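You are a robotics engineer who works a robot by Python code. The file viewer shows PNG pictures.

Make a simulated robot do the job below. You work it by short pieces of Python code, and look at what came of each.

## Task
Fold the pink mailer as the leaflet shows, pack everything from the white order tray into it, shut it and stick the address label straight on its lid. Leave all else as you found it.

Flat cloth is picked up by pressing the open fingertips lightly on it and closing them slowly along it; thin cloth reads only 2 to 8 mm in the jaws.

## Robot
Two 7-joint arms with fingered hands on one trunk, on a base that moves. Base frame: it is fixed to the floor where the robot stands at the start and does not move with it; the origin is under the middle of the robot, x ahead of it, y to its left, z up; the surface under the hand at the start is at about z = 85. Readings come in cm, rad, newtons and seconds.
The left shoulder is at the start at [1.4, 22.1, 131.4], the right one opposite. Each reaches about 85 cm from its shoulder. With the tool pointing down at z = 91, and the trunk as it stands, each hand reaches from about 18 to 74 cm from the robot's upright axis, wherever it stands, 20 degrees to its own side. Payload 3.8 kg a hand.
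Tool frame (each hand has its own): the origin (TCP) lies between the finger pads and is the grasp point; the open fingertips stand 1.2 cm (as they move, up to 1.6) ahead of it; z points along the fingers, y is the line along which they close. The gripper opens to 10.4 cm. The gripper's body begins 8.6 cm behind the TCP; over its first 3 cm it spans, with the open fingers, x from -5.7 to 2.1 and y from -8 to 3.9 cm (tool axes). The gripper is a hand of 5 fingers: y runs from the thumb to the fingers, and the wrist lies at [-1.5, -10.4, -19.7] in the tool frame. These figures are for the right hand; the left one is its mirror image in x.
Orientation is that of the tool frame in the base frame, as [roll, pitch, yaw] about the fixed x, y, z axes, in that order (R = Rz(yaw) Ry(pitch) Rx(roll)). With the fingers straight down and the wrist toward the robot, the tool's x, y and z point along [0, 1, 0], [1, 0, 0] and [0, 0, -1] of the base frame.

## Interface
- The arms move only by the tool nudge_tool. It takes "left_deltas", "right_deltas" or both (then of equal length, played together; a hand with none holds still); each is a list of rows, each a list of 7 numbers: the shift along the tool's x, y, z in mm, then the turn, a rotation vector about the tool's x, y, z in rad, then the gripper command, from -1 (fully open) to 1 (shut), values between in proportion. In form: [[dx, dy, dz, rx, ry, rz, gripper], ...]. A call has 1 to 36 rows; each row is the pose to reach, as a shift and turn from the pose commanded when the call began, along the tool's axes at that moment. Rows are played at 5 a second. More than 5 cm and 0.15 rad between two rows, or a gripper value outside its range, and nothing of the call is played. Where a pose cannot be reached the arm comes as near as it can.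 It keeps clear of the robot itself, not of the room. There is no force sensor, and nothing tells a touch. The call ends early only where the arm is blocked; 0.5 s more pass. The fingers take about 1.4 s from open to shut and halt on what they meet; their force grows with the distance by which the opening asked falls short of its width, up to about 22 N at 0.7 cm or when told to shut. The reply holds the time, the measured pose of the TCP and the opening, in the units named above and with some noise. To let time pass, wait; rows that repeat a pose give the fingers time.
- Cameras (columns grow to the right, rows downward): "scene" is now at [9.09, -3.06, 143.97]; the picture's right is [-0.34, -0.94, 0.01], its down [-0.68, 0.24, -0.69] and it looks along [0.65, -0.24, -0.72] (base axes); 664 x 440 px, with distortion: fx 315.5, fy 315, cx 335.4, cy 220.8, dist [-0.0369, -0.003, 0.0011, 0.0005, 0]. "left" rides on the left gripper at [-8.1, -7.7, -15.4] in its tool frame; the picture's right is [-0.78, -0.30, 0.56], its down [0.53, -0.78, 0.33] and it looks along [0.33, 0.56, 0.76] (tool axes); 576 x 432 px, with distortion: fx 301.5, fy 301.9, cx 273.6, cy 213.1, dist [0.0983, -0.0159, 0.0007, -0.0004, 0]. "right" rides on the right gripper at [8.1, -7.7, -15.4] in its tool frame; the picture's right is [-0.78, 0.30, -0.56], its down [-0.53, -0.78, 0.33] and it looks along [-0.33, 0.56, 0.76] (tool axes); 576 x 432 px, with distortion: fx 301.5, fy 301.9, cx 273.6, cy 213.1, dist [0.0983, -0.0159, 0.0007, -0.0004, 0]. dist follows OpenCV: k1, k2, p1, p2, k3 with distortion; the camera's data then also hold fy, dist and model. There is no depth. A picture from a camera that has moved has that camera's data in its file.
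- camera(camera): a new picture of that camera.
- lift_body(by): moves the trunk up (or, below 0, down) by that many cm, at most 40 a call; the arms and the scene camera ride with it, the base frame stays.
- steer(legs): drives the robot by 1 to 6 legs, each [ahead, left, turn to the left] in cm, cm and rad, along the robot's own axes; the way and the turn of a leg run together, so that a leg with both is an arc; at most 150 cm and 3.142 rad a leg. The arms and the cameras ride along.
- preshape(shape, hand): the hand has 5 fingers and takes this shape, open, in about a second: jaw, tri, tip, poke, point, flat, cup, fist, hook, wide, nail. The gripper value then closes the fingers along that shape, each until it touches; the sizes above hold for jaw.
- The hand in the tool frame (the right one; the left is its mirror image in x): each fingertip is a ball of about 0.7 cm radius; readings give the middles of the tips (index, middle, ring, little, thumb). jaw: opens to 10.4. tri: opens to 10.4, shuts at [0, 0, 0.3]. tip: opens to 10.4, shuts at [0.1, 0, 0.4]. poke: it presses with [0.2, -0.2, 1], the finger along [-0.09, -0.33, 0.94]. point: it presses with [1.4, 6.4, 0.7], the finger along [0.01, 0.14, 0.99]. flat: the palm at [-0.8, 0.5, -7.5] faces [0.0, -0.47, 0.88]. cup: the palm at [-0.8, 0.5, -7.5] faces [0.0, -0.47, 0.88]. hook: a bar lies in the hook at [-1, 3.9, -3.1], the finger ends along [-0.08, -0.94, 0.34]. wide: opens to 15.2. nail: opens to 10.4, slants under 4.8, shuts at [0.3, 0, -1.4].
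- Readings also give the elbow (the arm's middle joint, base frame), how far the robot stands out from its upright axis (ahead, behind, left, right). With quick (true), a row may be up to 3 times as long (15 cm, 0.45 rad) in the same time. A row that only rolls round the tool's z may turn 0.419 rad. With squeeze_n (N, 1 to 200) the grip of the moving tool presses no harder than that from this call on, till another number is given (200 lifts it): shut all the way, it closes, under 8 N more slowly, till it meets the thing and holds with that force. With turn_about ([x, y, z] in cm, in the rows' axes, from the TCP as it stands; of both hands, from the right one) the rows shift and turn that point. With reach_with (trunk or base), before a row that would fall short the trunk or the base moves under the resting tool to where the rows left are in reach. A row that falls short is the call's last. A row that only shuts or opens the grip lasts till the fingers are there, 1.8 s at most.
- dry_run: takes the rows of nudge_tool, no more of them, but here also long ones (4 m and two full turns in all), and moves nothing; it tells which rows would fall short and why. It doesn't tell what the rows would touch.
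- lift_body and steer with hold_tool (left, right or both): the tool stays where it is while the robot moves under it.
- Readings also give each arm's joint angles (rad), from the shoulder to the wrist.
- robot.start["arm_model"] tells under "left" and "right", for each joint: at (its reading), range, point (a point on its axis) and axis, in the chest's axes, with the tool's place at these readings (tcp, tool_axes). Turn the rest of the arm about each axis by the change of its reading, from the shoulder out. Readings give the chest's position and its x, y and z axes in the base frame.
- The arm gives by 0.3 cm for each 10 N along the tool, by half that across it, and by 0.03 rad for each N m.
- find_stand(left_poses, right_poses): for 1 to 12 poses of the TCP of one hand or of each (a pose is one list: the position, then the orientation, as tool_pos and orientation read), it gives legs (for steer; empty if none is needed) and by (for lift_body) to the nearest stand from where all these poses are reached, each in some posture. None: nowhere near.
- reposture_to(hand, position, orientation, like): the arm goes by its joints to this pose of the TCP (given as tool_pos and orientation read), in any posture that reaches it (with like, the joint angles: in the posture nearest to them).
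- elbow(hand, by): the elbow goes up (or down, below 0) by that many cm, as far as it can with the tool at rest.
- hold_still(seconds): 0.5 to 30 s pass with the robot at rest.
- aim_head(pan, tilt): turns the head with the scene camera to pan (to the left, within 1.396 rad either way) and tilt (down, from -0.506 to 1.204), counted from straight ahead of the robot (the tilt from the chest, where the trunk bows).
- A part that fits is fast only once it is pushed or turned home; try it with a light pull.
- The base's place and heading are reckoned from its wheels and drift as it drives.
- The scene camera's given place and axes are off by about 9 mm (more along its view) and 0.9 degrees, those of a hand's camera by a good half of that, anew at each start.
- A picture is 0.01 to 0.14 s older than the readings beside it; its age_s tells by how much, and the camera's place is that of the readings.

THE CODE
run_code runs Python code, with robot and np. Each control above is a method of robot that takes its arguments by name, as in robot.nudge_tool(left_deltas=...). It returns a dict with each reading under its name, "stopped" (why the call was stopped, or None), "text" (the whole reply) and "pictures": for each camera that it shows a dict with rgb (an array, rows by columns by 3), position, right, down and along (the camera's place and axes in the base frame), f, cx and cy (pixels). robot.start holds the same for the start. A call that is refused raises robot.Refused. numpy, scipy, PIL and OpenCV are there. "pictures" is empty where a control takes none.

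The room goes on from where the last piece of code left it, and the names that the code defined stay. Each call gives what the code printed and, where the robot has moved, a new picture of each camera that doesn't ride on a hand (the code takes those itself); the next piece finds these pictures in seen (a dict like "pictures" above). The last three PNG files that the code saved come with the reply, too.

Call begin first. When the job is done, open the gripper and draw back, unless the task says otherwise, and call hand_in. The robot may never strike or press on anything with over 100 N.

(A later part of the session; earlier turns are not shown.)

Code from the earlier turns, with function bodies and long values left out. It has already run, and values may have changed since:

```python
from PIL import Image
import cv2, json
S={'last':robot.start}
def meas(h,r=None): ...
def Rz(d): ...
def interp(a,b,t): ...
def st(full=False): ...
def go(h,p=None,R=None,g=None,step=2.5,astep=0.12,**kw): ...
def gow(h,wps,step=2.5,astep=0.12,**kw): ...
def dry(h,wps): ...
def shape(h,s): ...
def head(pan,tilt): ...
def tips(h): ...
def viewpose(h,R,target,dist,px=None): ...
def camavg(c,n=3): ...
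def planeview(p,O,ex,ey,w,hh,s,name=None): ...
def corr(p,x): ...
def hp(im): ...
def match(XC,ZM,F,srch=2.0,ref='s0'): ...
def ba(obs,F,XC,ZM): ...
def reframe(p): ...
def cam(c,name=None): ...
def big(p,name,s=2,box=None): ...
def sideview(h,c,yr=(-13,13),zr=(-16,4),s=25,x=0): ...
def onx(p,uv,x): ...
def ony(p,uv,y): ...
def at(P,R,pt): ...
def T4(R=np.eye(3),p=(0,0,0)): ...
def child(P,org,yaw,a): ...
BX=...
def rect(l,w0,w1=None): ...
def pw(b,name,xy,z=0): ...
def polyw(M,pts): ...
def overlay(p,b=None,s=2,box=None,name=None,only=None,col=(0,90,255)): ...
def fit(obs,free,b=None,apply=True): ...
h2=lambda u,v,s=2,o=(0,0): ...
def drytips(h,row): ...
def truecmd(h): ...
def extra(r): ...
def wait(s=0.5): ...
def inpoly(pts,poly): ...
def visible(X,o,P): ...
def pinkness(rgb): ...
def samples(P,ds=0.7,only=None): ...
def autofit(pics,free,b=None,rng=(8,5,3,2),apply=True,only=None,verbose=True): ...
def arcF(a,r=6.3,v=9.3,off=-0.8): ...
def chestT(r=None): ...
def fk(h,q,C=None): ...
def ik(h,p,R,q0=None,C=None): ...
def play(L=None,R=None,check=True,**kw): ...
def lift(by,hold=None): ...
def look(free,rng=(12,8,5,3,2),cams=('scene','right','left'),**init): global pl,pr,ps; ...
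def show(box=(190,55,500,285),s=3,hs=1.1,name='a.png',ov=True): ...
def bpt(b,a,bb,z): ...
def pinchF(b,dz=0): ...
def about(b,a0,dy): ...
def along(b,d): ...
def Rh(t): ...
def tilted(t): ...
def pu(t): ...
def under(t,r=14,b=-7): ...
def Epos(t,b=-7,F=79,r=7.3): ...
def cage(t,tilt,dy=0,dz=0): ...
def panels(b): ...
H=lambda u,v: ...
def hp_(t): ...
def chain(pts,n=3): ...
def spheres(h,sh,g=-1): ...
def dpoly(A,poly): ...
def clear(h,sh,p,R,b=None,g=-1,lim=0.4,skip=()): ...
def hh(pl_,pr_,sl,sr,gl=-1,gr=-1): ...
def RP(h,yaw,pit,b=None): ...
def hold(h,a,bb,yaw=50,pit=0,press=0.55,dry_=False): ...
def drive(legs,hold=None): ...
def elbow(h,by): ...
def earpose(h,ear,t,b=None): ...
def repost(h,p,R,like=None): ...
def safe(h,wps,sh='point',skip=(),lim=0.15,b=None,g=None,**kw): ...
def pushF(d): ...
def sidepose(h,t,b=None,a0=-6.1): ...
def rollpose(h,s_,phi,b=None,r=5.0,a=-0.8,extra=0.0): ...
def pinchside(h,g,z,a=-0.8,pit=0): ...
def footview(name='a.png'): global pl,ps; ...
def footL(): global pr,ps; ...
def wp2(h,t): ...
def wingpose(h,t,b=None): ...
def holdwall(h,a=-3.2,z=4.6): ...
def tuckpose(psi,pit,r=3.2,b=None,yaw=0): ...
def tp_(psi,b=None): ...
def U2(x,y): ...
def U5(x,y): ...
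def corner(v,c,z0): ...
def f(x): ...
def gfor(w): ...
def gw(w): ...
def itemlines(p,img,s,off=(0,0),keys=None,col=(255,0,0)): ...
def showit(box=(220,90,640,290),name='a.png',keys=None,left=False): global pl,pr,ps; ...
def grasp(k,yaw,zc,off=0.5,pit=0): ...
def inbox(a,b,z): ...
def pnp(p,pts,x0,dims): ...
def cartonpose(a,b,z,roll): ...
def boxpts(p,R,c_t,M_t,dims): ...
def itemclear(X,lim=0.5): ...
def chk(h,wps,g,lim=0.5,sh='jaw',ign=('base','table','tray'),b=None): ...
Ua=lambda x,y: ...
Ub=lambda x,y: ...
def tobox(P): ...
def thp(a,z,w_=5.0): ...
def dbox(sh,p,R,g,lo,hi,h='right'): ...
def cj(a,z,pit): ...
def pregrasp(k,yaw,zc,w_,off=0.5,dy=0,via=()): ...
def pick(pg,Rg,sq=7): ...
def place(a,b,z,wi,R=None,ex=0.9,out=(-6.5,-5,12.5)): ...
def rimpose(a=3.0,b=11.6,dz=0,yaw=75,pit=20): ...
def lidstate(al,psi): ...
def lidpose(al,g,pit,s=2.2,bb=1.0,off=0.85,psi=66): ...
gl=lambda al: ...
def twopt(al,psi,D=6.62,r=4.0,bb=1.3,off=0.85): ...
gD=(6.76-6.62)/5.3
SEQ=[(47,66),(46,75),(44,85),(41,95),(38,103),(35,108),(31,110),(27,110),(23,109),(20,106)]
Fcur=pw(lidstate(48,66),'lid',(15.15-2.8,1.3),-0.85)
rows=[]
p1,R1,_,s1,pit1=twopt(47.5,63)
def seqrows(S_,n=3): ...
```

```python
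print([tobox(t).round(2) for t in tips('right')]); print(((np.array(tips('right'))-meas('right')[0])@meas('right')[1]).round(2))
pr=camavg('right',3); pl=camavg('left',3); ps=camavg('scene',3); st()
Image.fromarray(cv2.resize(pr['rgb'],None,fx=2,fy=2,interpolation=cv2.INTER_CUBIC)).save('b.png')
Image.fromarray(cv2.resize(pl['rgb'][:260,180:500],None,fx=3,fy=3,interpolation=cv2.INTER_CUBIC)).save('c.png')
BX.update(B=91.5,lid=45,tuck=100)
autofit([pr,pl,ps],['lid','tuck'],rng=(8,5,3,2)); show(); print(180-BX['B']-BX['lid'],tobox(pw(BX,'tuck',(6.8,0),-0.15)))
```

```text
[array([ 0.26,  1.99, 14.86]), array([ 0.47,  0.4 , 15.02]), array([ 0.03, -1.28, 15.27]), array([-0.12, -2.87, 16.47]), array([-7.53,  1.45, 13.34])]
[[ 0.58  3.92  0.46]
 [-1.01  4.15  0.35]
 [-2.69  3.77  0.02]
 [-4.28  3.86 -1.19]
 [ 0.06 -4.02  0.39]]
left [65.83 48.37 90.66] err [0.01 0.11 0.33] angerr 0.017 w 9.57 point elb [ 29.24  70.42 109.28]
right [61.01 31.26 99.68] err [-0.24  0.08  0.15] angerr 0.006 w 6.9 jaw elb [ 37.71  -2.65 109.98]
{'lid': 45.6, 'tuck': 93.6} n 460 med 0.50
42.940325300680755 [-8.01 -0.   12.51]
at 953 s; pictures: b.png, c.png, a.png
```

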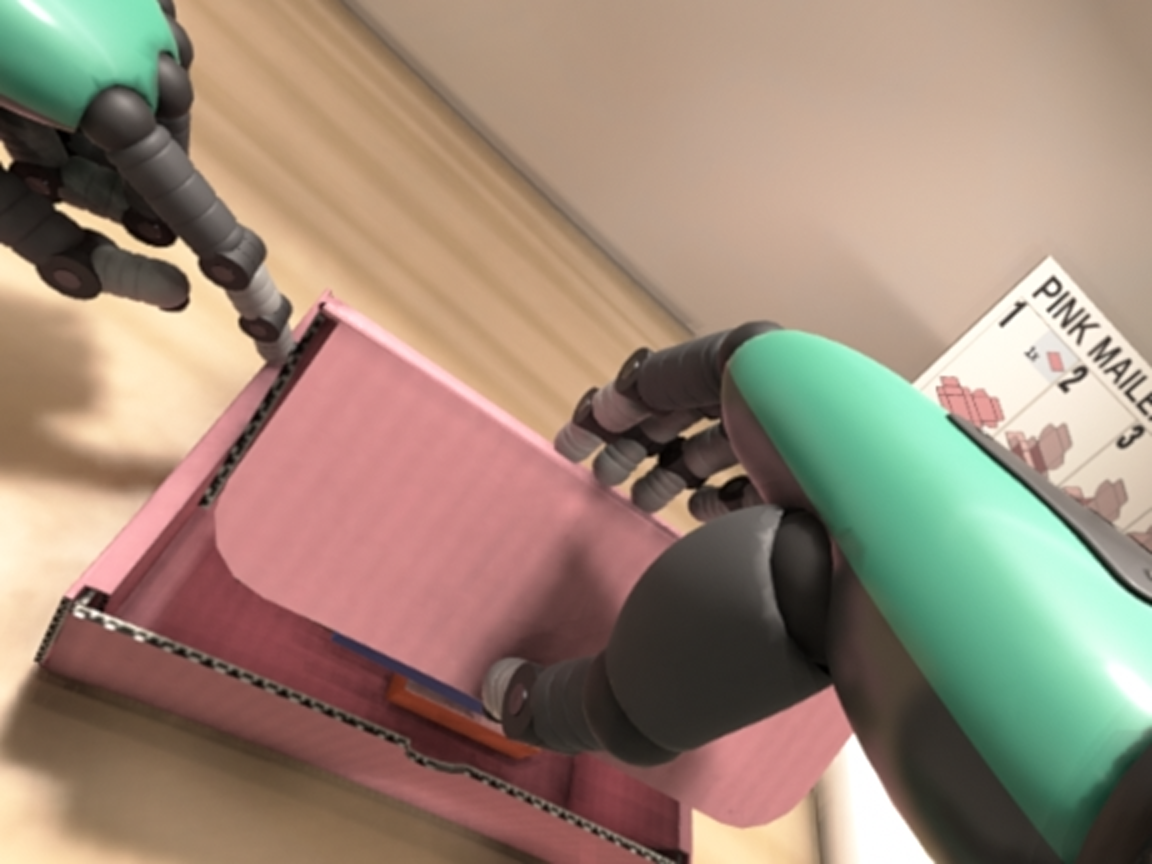

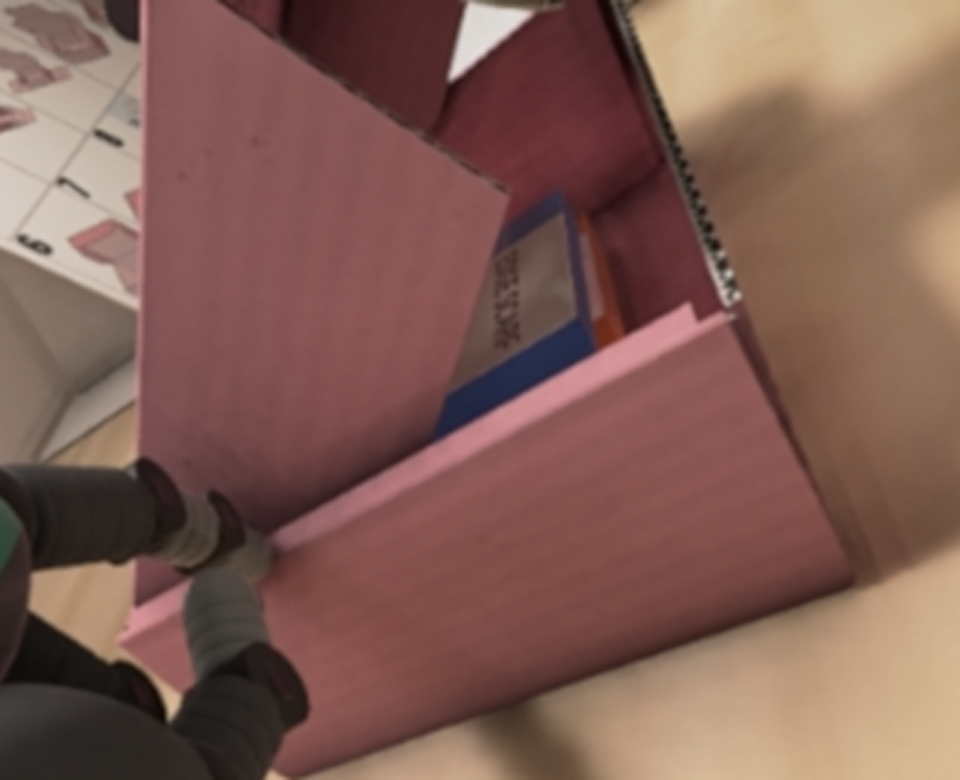

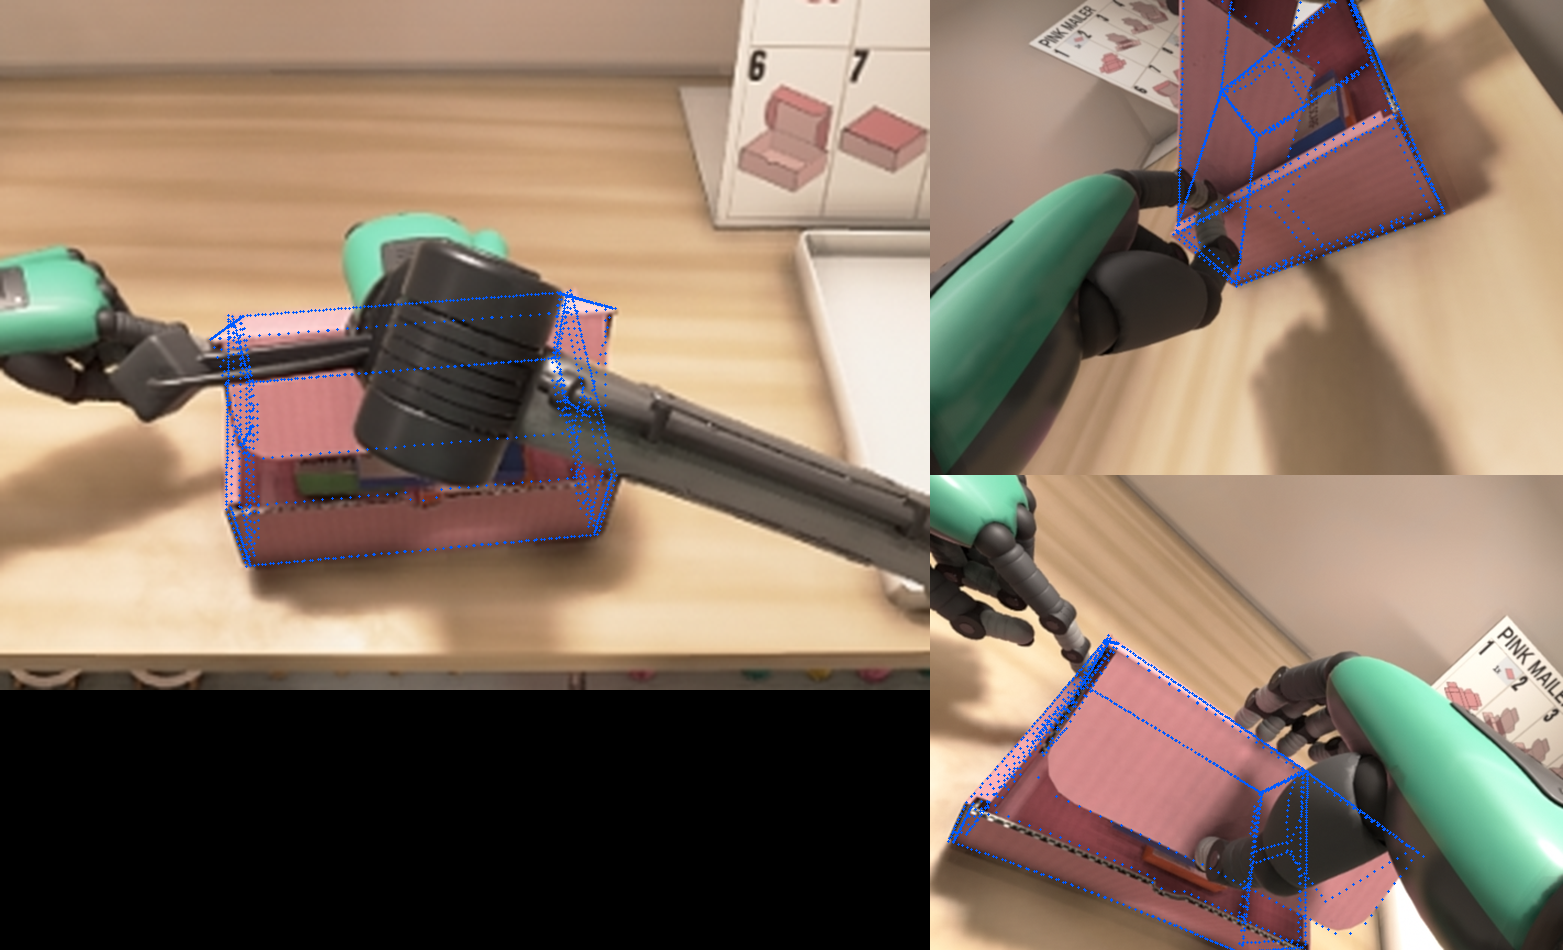

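```python
def lidfit(**init):
    look(['lid','tuck'],rng=(8,5,3,2),**init); T=tips('right')
    M=panels(BX)['tuck'][0]; Ml=panels(BX)['lid'][0]
    print('alpha %.1f psi %.1f'%(180-BX['B']-BX['lid'],BX['tuck']),'tip',tobox(pw(BX,'tuck',(6.8,0),-0.15)).round(2),'thumb on tuck',((T[4]-M[:3,3])@M[:3,:3]).round(2),'index on lid',((T[0]-Ml[:3,3])@Ml[:3,:3]).round(2))
for i in range(3):
    wait(1); print(S['last']['right_grip_width'],[tobox(t).round(2) for t in tips('right')[::4]])
lidfit(); show()
```

```text
6.89 [array([ 0.25,  1.98, 14.84]), array([-7.42,  1.44, 13.37])]
6.78 [array([ 0.26,  1.99, 14.83]), array([-7.41,  1.45, 13.36])]
6.12 [array([ 0.16,  1.94, 15.07]), array([-7.25,  1.25, 13.67])]
{'lid': 46.1, 'tuck': 95.6} n 489 med 0.50
alpha 42.4 psi 95.6 tip [-7.87 -0.   12.21] thumb on tuck [ 5.26  1.25 -0.53] index on lid [10.63  1.94 -0.74]
at 956 s; pictures: scene, a.png
```

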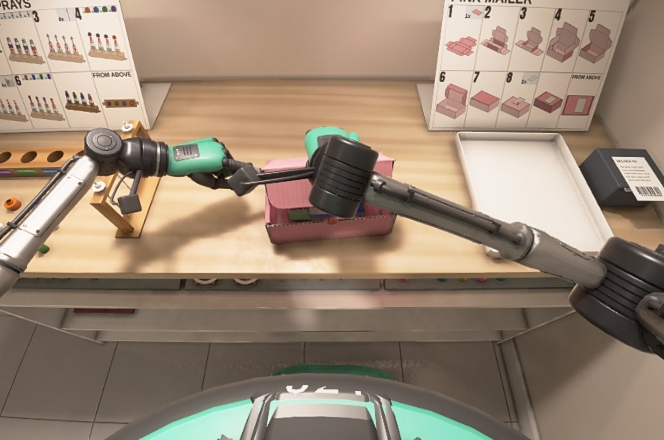

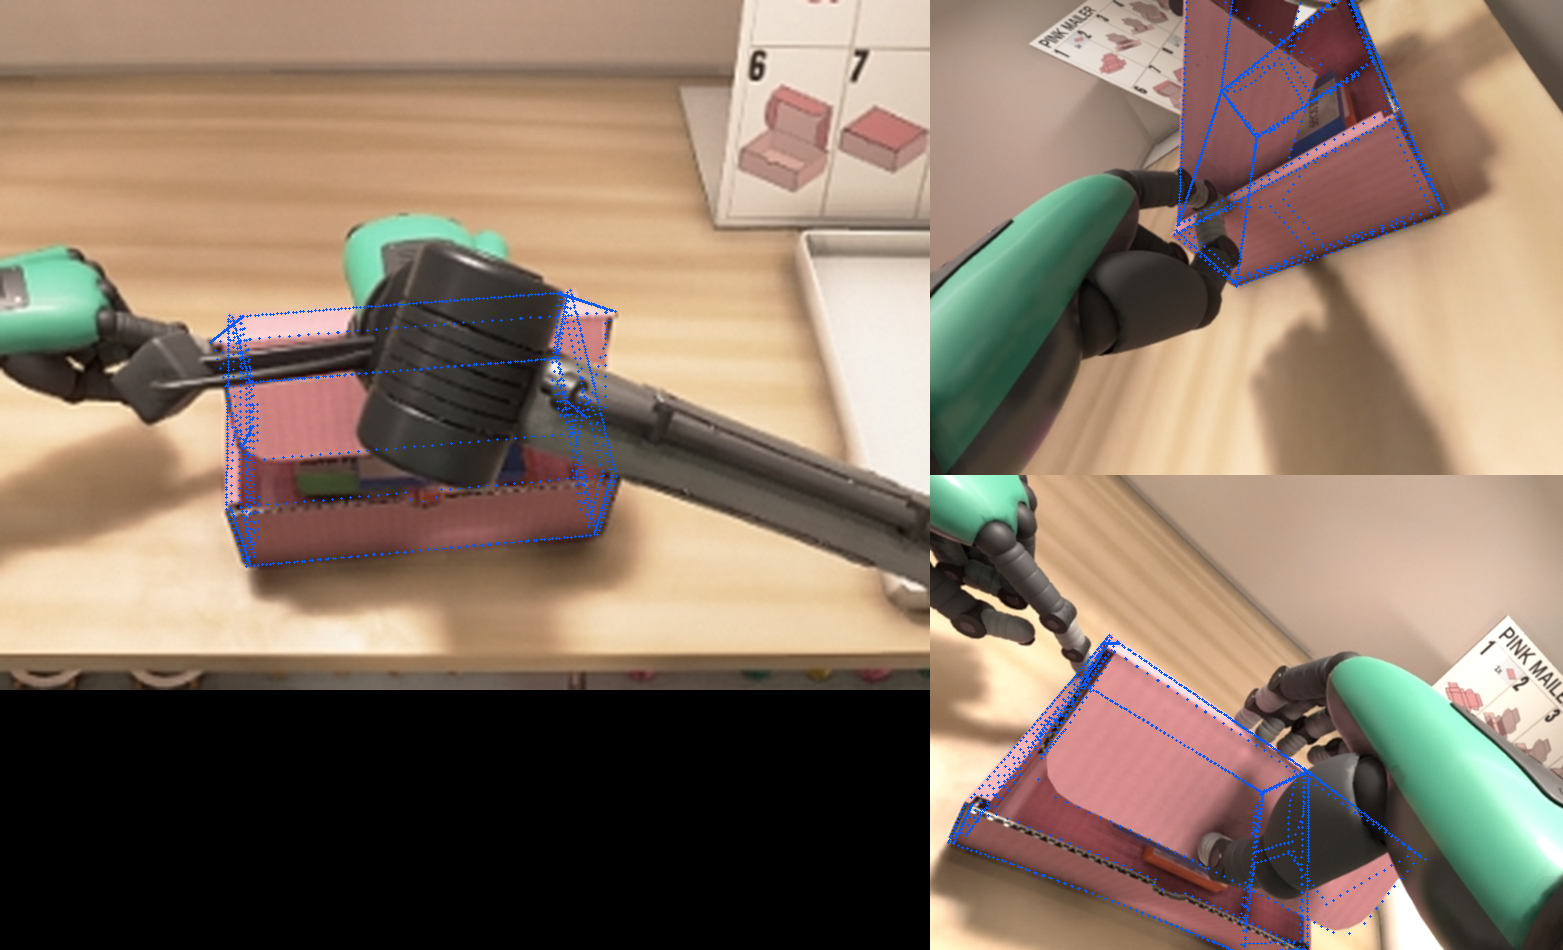

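```python
p,R=truecmd('right')[:2]
pu,Ru,_,_,_=twopt(62,62)
play(R=[(p+[0,0,0.4],R,-0.45),(p+[0,0,0.8],R,-0.6),(p+[0,0,1.5],R,-0.7),(p+[0.3,0,2.5],R,-0.7)])
gow('right',[(pu+[0,0,3.5],RP('right',0,-5),-0.7)],step=1)
go('right',g=gD); wait(0.5); st()
BX.update(lid=30,tuck=68); lidfit(); show()
```

```text
left [66.02 48.29 90.83] err [0.2  0.03 0.5 ] angerr 0.015 w 0.0 point elb [ 29.2   70.3  109.48]
right [ 64.34  31.51 109.01] err [-0.    0.   -0.09] angerr 0.008 w 5.09 jaw elb [ 43.98   2.18 114.52]
{'lid': 28.8, 'tuck': 66.8} n 702 med 0.80
alpha 59.7 psi 66.8 tip [-6.9   0.   19.73] thumb on tuck [ 3.21  1.3  -3.84] index on lid [15.91  1.89 -3.98]
at 962 s; pictures: scene, a.png
```

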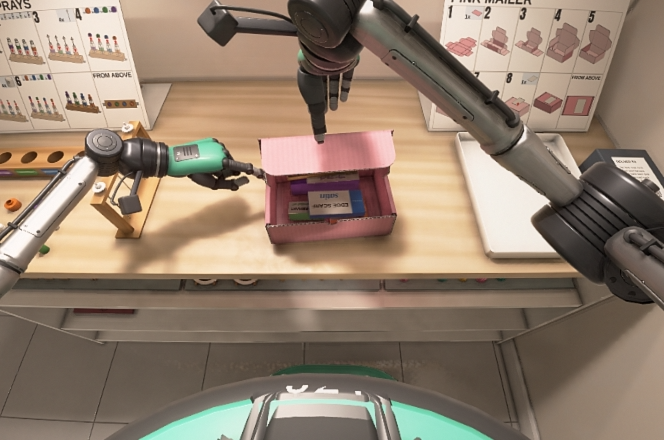

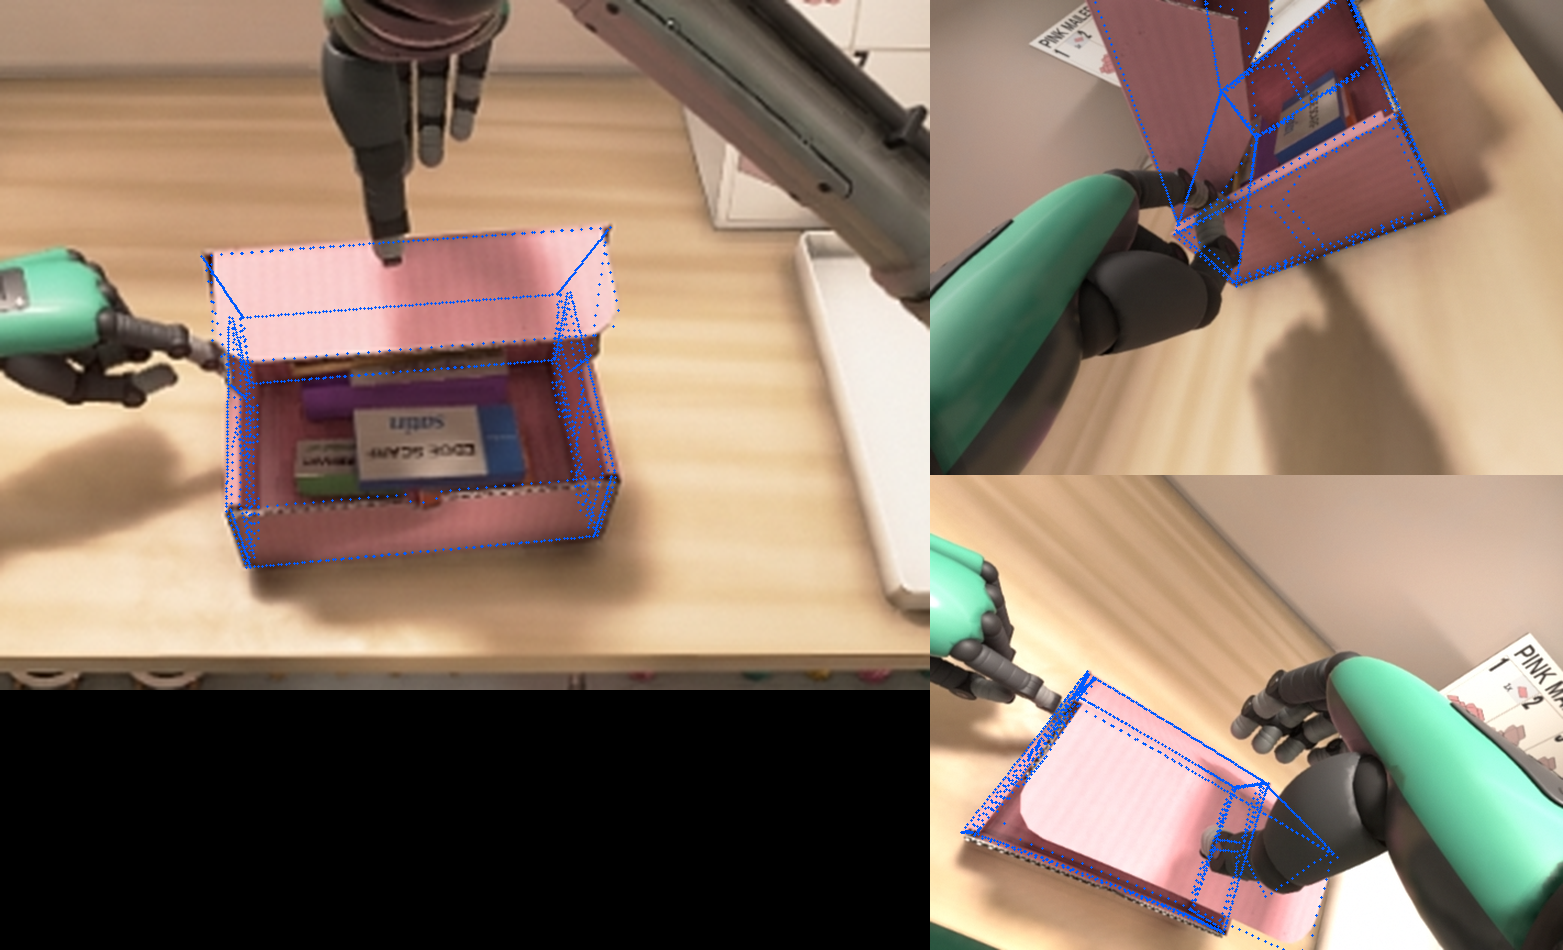

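```python
kw=dict(D=6.5,r=3.7,bb=0.6,off=0.8)
def seqrows(S_,n=3):
    out=[]
    for (a0,s0),(a1,s1) in zip(S_[:-1],S_[1:]):
        for t in np.linspace(0,1,n+1)[1:]: out.append((*twopt(a0+(a1-a0)*t,s0+(s1-s0)*t,**kw)[:2],gD))
    return out
S1=[(61,62),(55,64),(49,67),(46,75),(44,85),(41,95),(38,103),(35,108)]
for al,psi in S1:
    p,R,b,s,pit=twopt(al,psi,**kw); print(al,psi,'s %.1f pit %.0f'%(s,pit),end='; ')
p,R=twopt(*S1[0],**kw)[:2]
print(dry('right',[(p+[0,0,1.5],R),(p,R)]).split('\n')[0])
gow('right',[(p+[0,0,1.5],R),(p,R)],step=1)
play(R=seqrows(S1)); st()
lidfit(lid=53,tuck=106); show()
```

```text
61 62 s 2.9 pit -25; 55 64 s 3.0 pit -18; 49 67 s 3.0 pit -11; 46 75 s 3.2 pit -5; 44 85 s 3.7 pit -0; 41 95 s 4.2 pit 5; 38 103 s 4.7 pit 8; 35 108 s 5.0 pit 11; every row is in reach
left [65.83 48.37 90.78] err [0.01 0.11 0.45] angerr 0.013 w 9.59 point elb [ 29.41  70.21 109.45]
right [61.13 30.47 98.91] err [-0.16 -0.02  0.1 ] angerr 0.004 w 5.13 jaw elb [ 39.8   -4.44 113.34]
{'lid': 53.0, 'tuck': 104.2} n 445 med 0.50
alpha 35.5 psi 104.2 tip [-7.44  0.    9.87] thumb on tuck [ 3.88  0.6  -0.78] index on lid [10.15  1.18 -0.79]
at 968 s; pictures: scene, a.png
```

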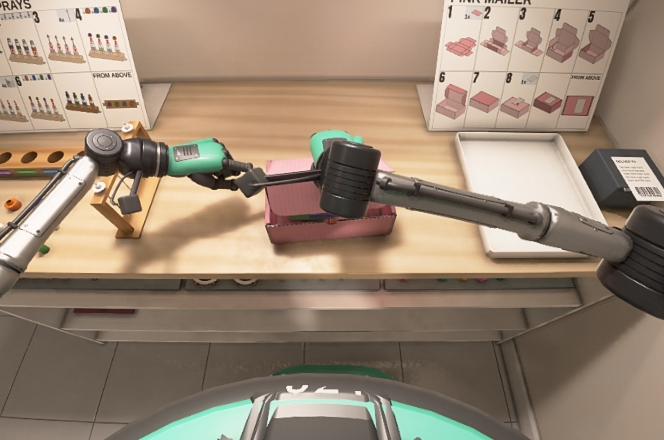

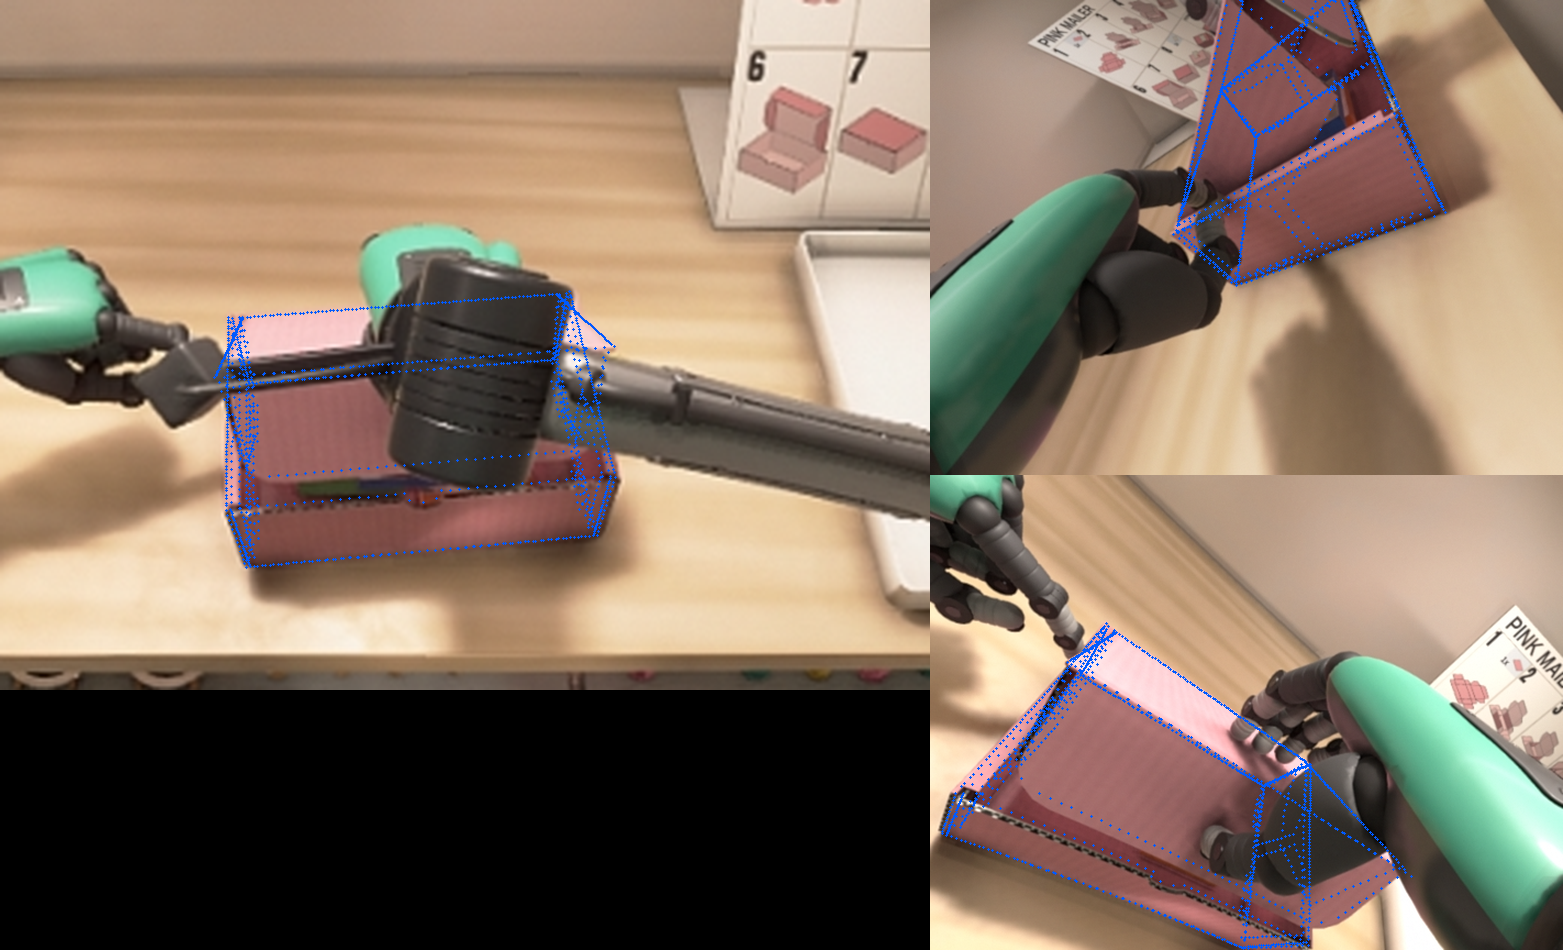

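```python
play(R=seqrows([(35,108),(33,112),(31,114)])); st()
lidfit(lid=57,tuck=110); show()
pr=camavg('right',3); pl=camavg('left',3)
Image.fromarray(np.hstack([cv2.resize(pl['rgb'][:216,260:500],None,fx=3,fy=3,interpolation=cv2.INTER_CUBIC),cv2.resize(pr['rgb'][216:432,0:300],None,fx=3,fy=3,interpolation=cv2.INTER_CUBIC)])).save('b.png')
```

```text
left [65.86 48.38 90.82] err [0.04 0.12 0.49] angerr 0.013 w 0.0 point elb [ 29.41  70.21 109.45]
right [61.19 30.41 97.93] err [-0.07 -0.07  0.09] angerr 0.007 w 5.07 jaw elb [ 39.35  -4.6  112.76]
{'lid': 56.6, 'tuck': 106.3} n 564 med 0.50
alpha 31.9 psi 106.3 tip [-7.32 -0.    8.84] thumb on tuck [ 3.95  0.52 -0.46] index on lid [ 9.74  1.14 -0.72]
at 970 s; pictures: scene, a.png, b.png
```

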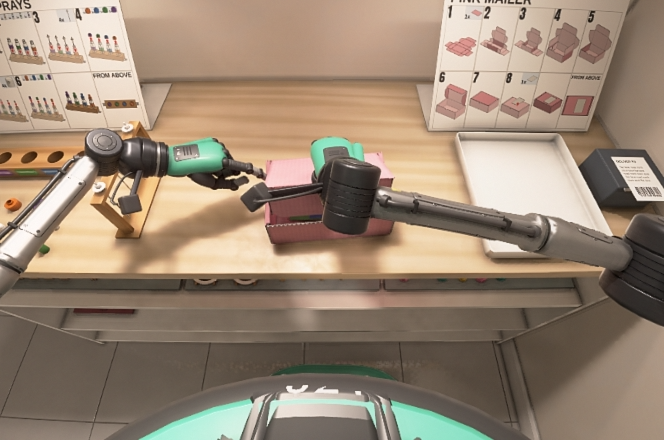

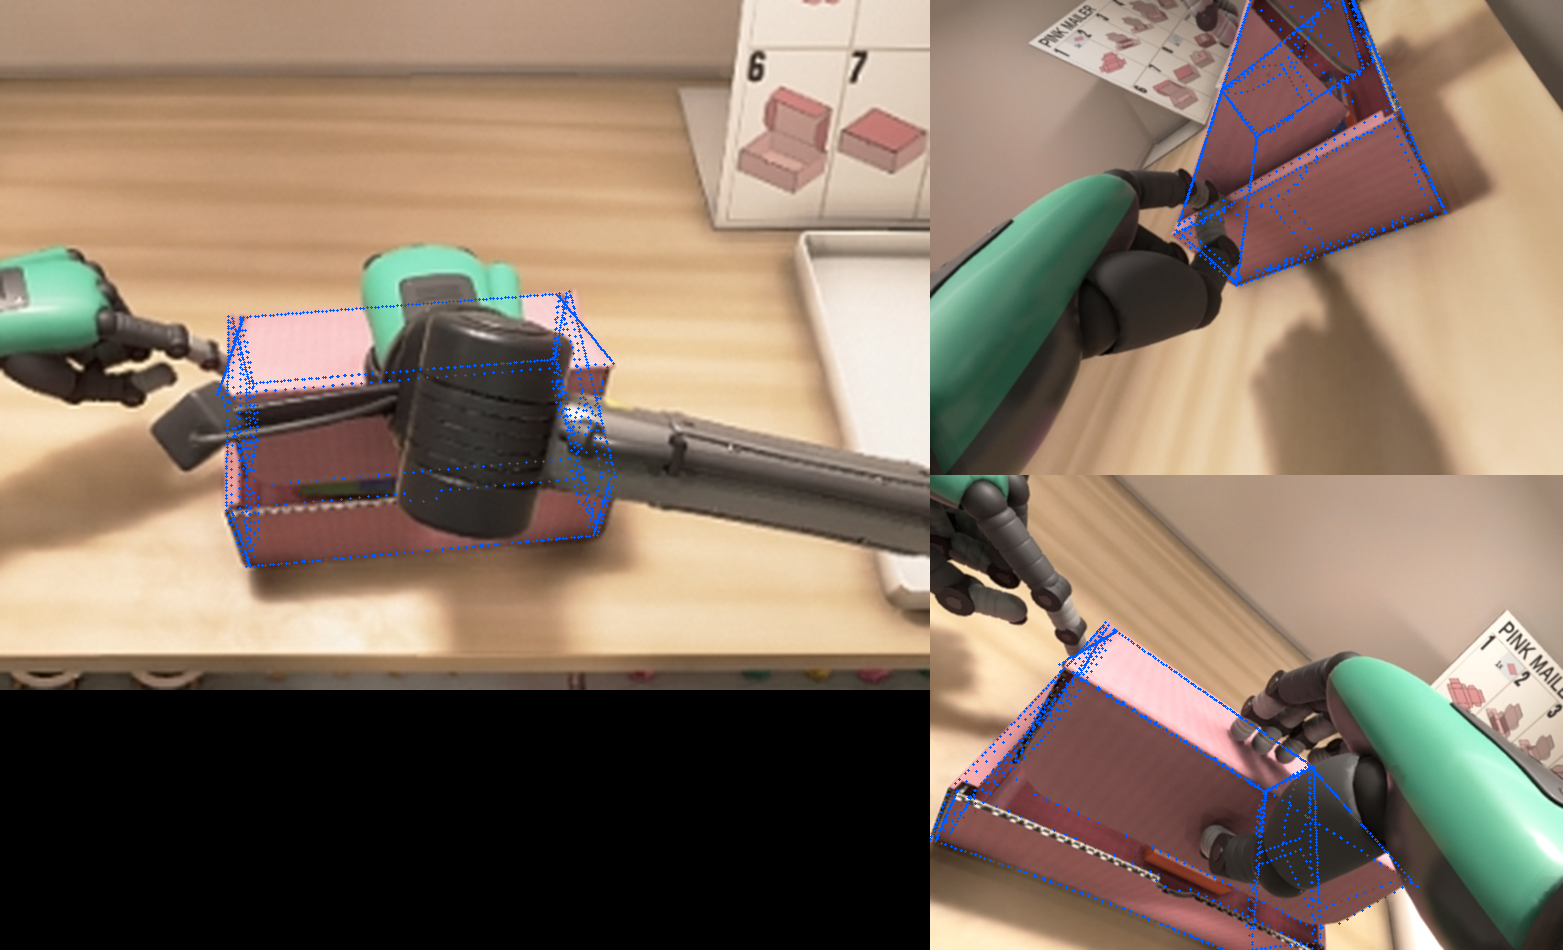

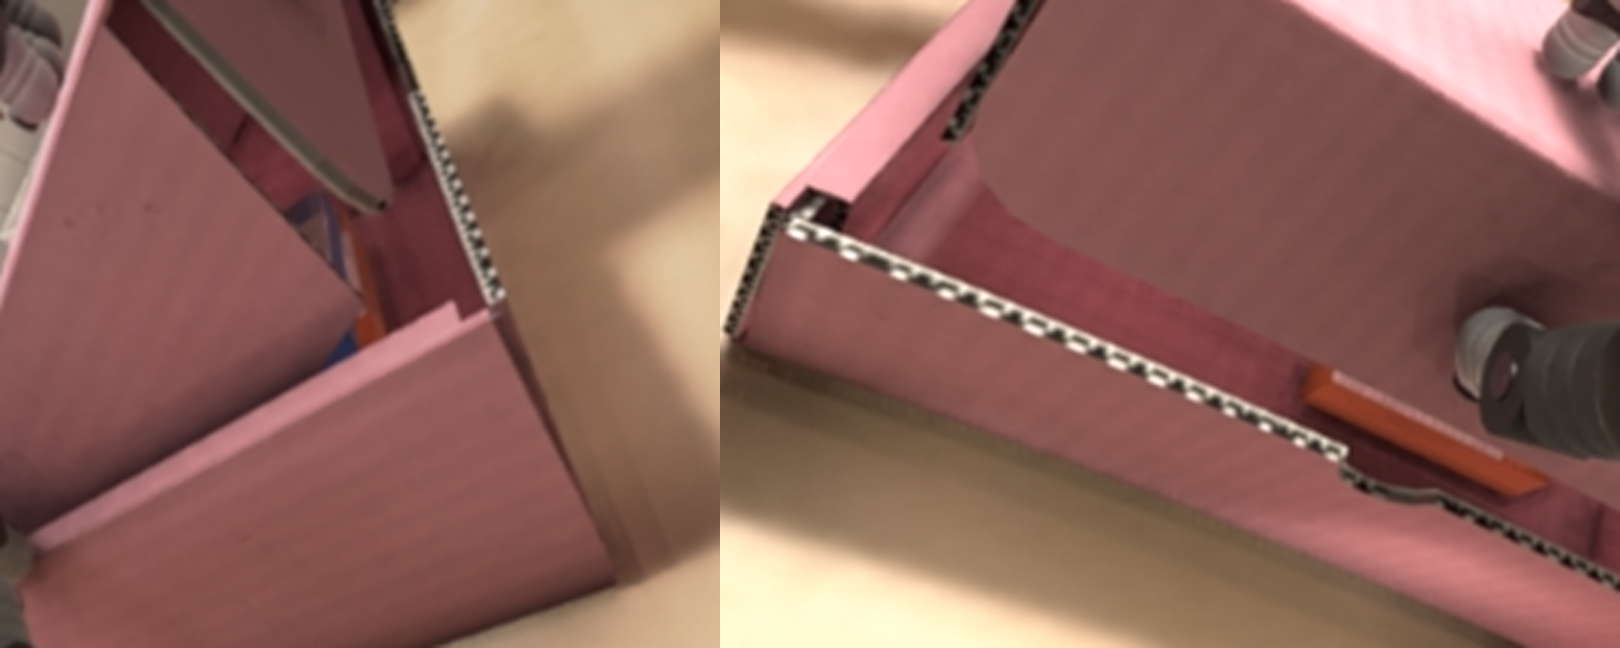

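```python
S2=[(31,114),(27,113),(23,111),(20,107)]
for al,psi in S2:
    p,R,b,s,pit=twopt(al,psi,**kw); print(clear('right','jaw',p,R,b,g=gD,lim=0.6))
play(R=seqrows(S2)); st()
lidfit(lid=68,tuck=104); show()
pr=camavg('right',3); pl=camavg('left',3)
Image.fromarray(np.hstack([cv2.resize(pl['rgb'][:216,260:500],None,fx=3,fy=3,interpolation=cv2.INTER_CUBIC),cv2.resize(pr['rgb'][166:382,0:300],None,fx=3,fy=3,interpolation=cv2.INTER_CUBIC)])).save('b.png')
```

```text
{'thumbtip/tuck': -0.2, 'tip/lid': 0.1, 'fingers/lid': 0.1}
{'thumbtip/tuck': -0.2, 'tip/lid': 0.1, 'fingers/lid': 0.1}
{'thumbtip/tuck': -0.2, 'tip/lid': 0.1, 'fingers/lid': 0.1}
{'thumbtip/tuck': -0.1, 'tip/lid': 0.1, 'fingers/lid': 0.1}
left [65.85 48.38 90.78] err [0.03 0.12 0.45] angerr 0.013 w 0.0 point elb [ 29.41  70.21 109.45]
right [59.88 30.39 95.86] err [-0.09  0.04  0.09] angerr 0.004 w 5.1 jaw elb [ 37.06  -5.77 111.03]
{'lid': 67.5, 'tuck': 98.4} n 586 med 0.50
alpha 21.0 psi 98.4 tip [-8.27  0.    6.18] thumb on tuck [ 3.93  0.64 -0.27] index on lid [10.21  1.23 -0.87]
at 973 s; pictures: scene, a.png, b.png
```

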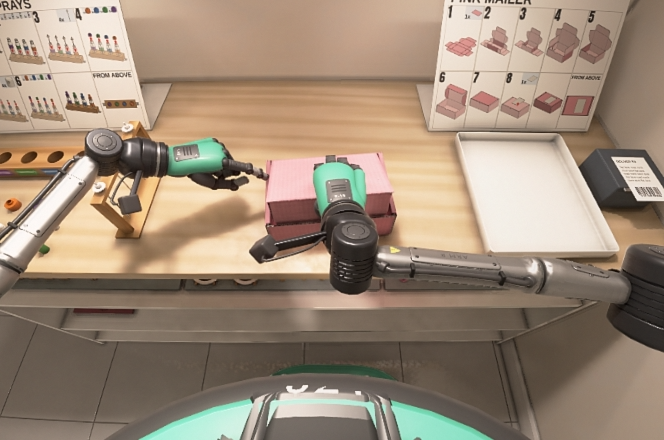

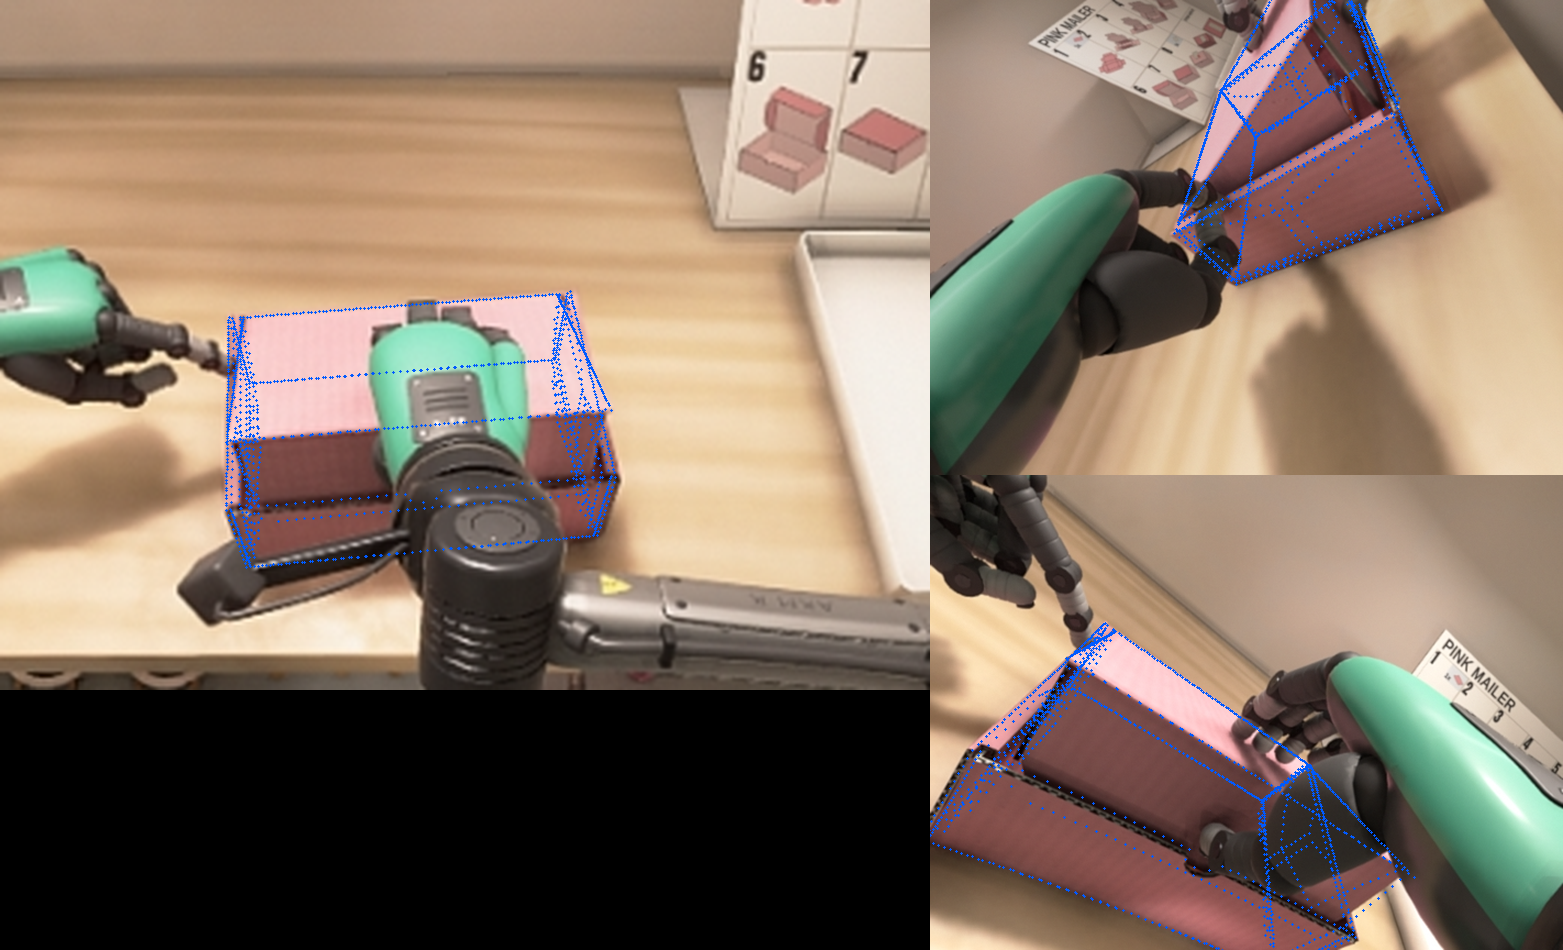

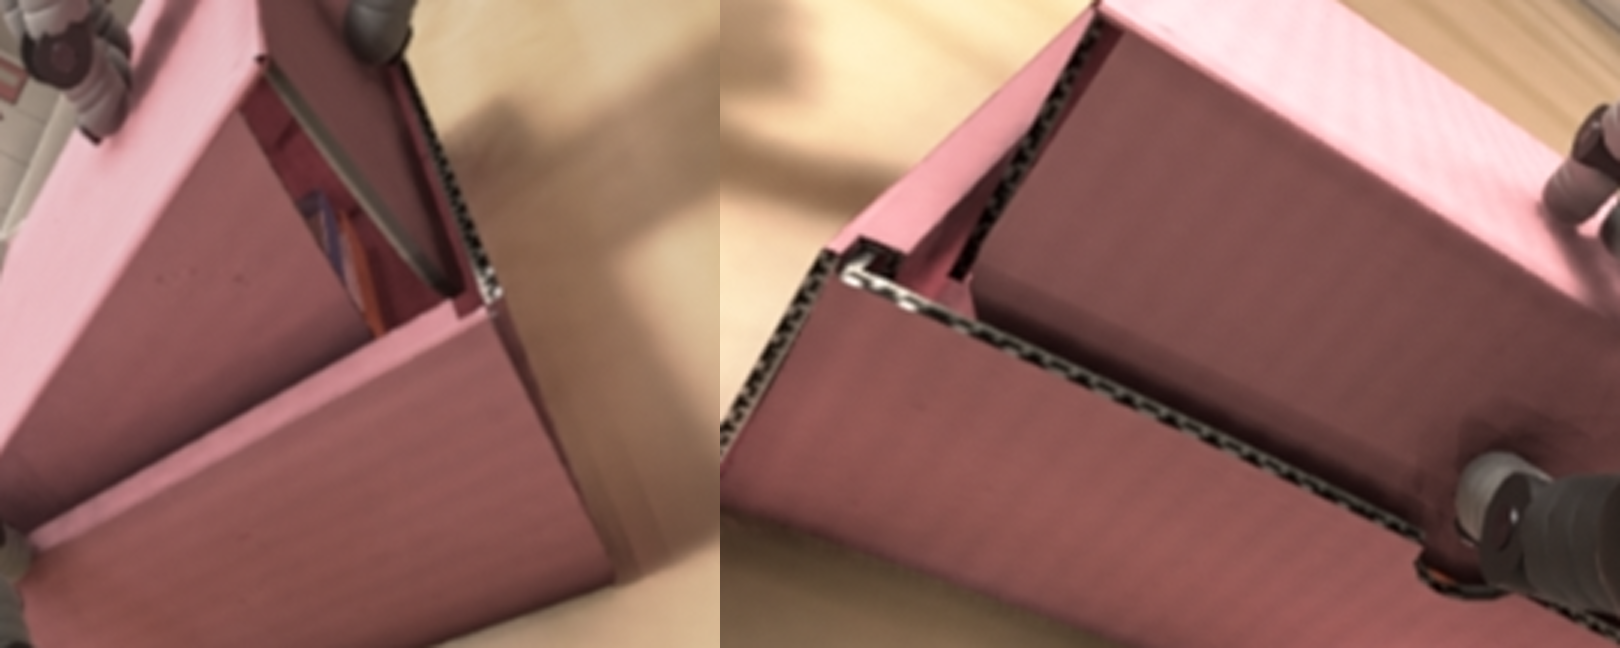

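```python
def fing(al,pit,s=5.0,bb=0.6,off=0.8,dz=0):
    b=lidstate(al,95); R=RP('right',0,pit); return at(pw(b,'lid',(15.15-s,bb),-off)-[0,0,dz],R,(0,3.25-0.14,0.42)),R,gD
_,_,_,s0,pit0=twopt(20,107,**kw); print(s0,pit0, fing(20,pit0,s0)[0]-truecmd('right')[0])
rows=[fing(al,pt,s0) for al,pt in zip(np.linspace(19.5,14,10),np.linspace(pit0-2,-2,10))]
print([clear('right','jaw',r_[0],r_[1],lidstate(al,98),g=gD,lim=0.3) for r_,al in list(zip(rows,np.linspace(19.5,14,10)))[::3]])
play(R=rows); st()
lidfit(lid=74,tuck=96); show()
```

```text
4.925 25.832820426219243 [ 0.   -0.05  0.03]
[{'thumbtip/tuck': -0.5, 'tip/lid': 0.1, 'fingers/lid': 0.1}, {'thumbtip/tuck': 0.0, 'tip/lid': 0.1, 'fingers/lid': 0.1}, {'tip/lid': 0.1, 'fingers/lid': 0.1}, {'tip/lid': 0.1, 'fingers/lid': 0.1}]
left [65.88 48.37 90.78] err [0.06 0.11 0.45] angerr 0.015 w 9.62 point elb [ 29.41  70.21 109.45]
right [59.39 30.43 96.26] err [-0.07  0.14 -0.02] angerr 0.003 w 5.08 jaw elb [ 39.88  -3.28 112.56]
{'lid': 75.0, 'tuck': 98.9} n 527 med 0.50
alpha 13.5 psi 98.9 tip [-7.91 -0.    4.11] thumb on tuck [ 0.06  0.73 -1.47] index on lid [10.21  1.4  -0.89]
at 975 s; pictures: scene, a.png
```

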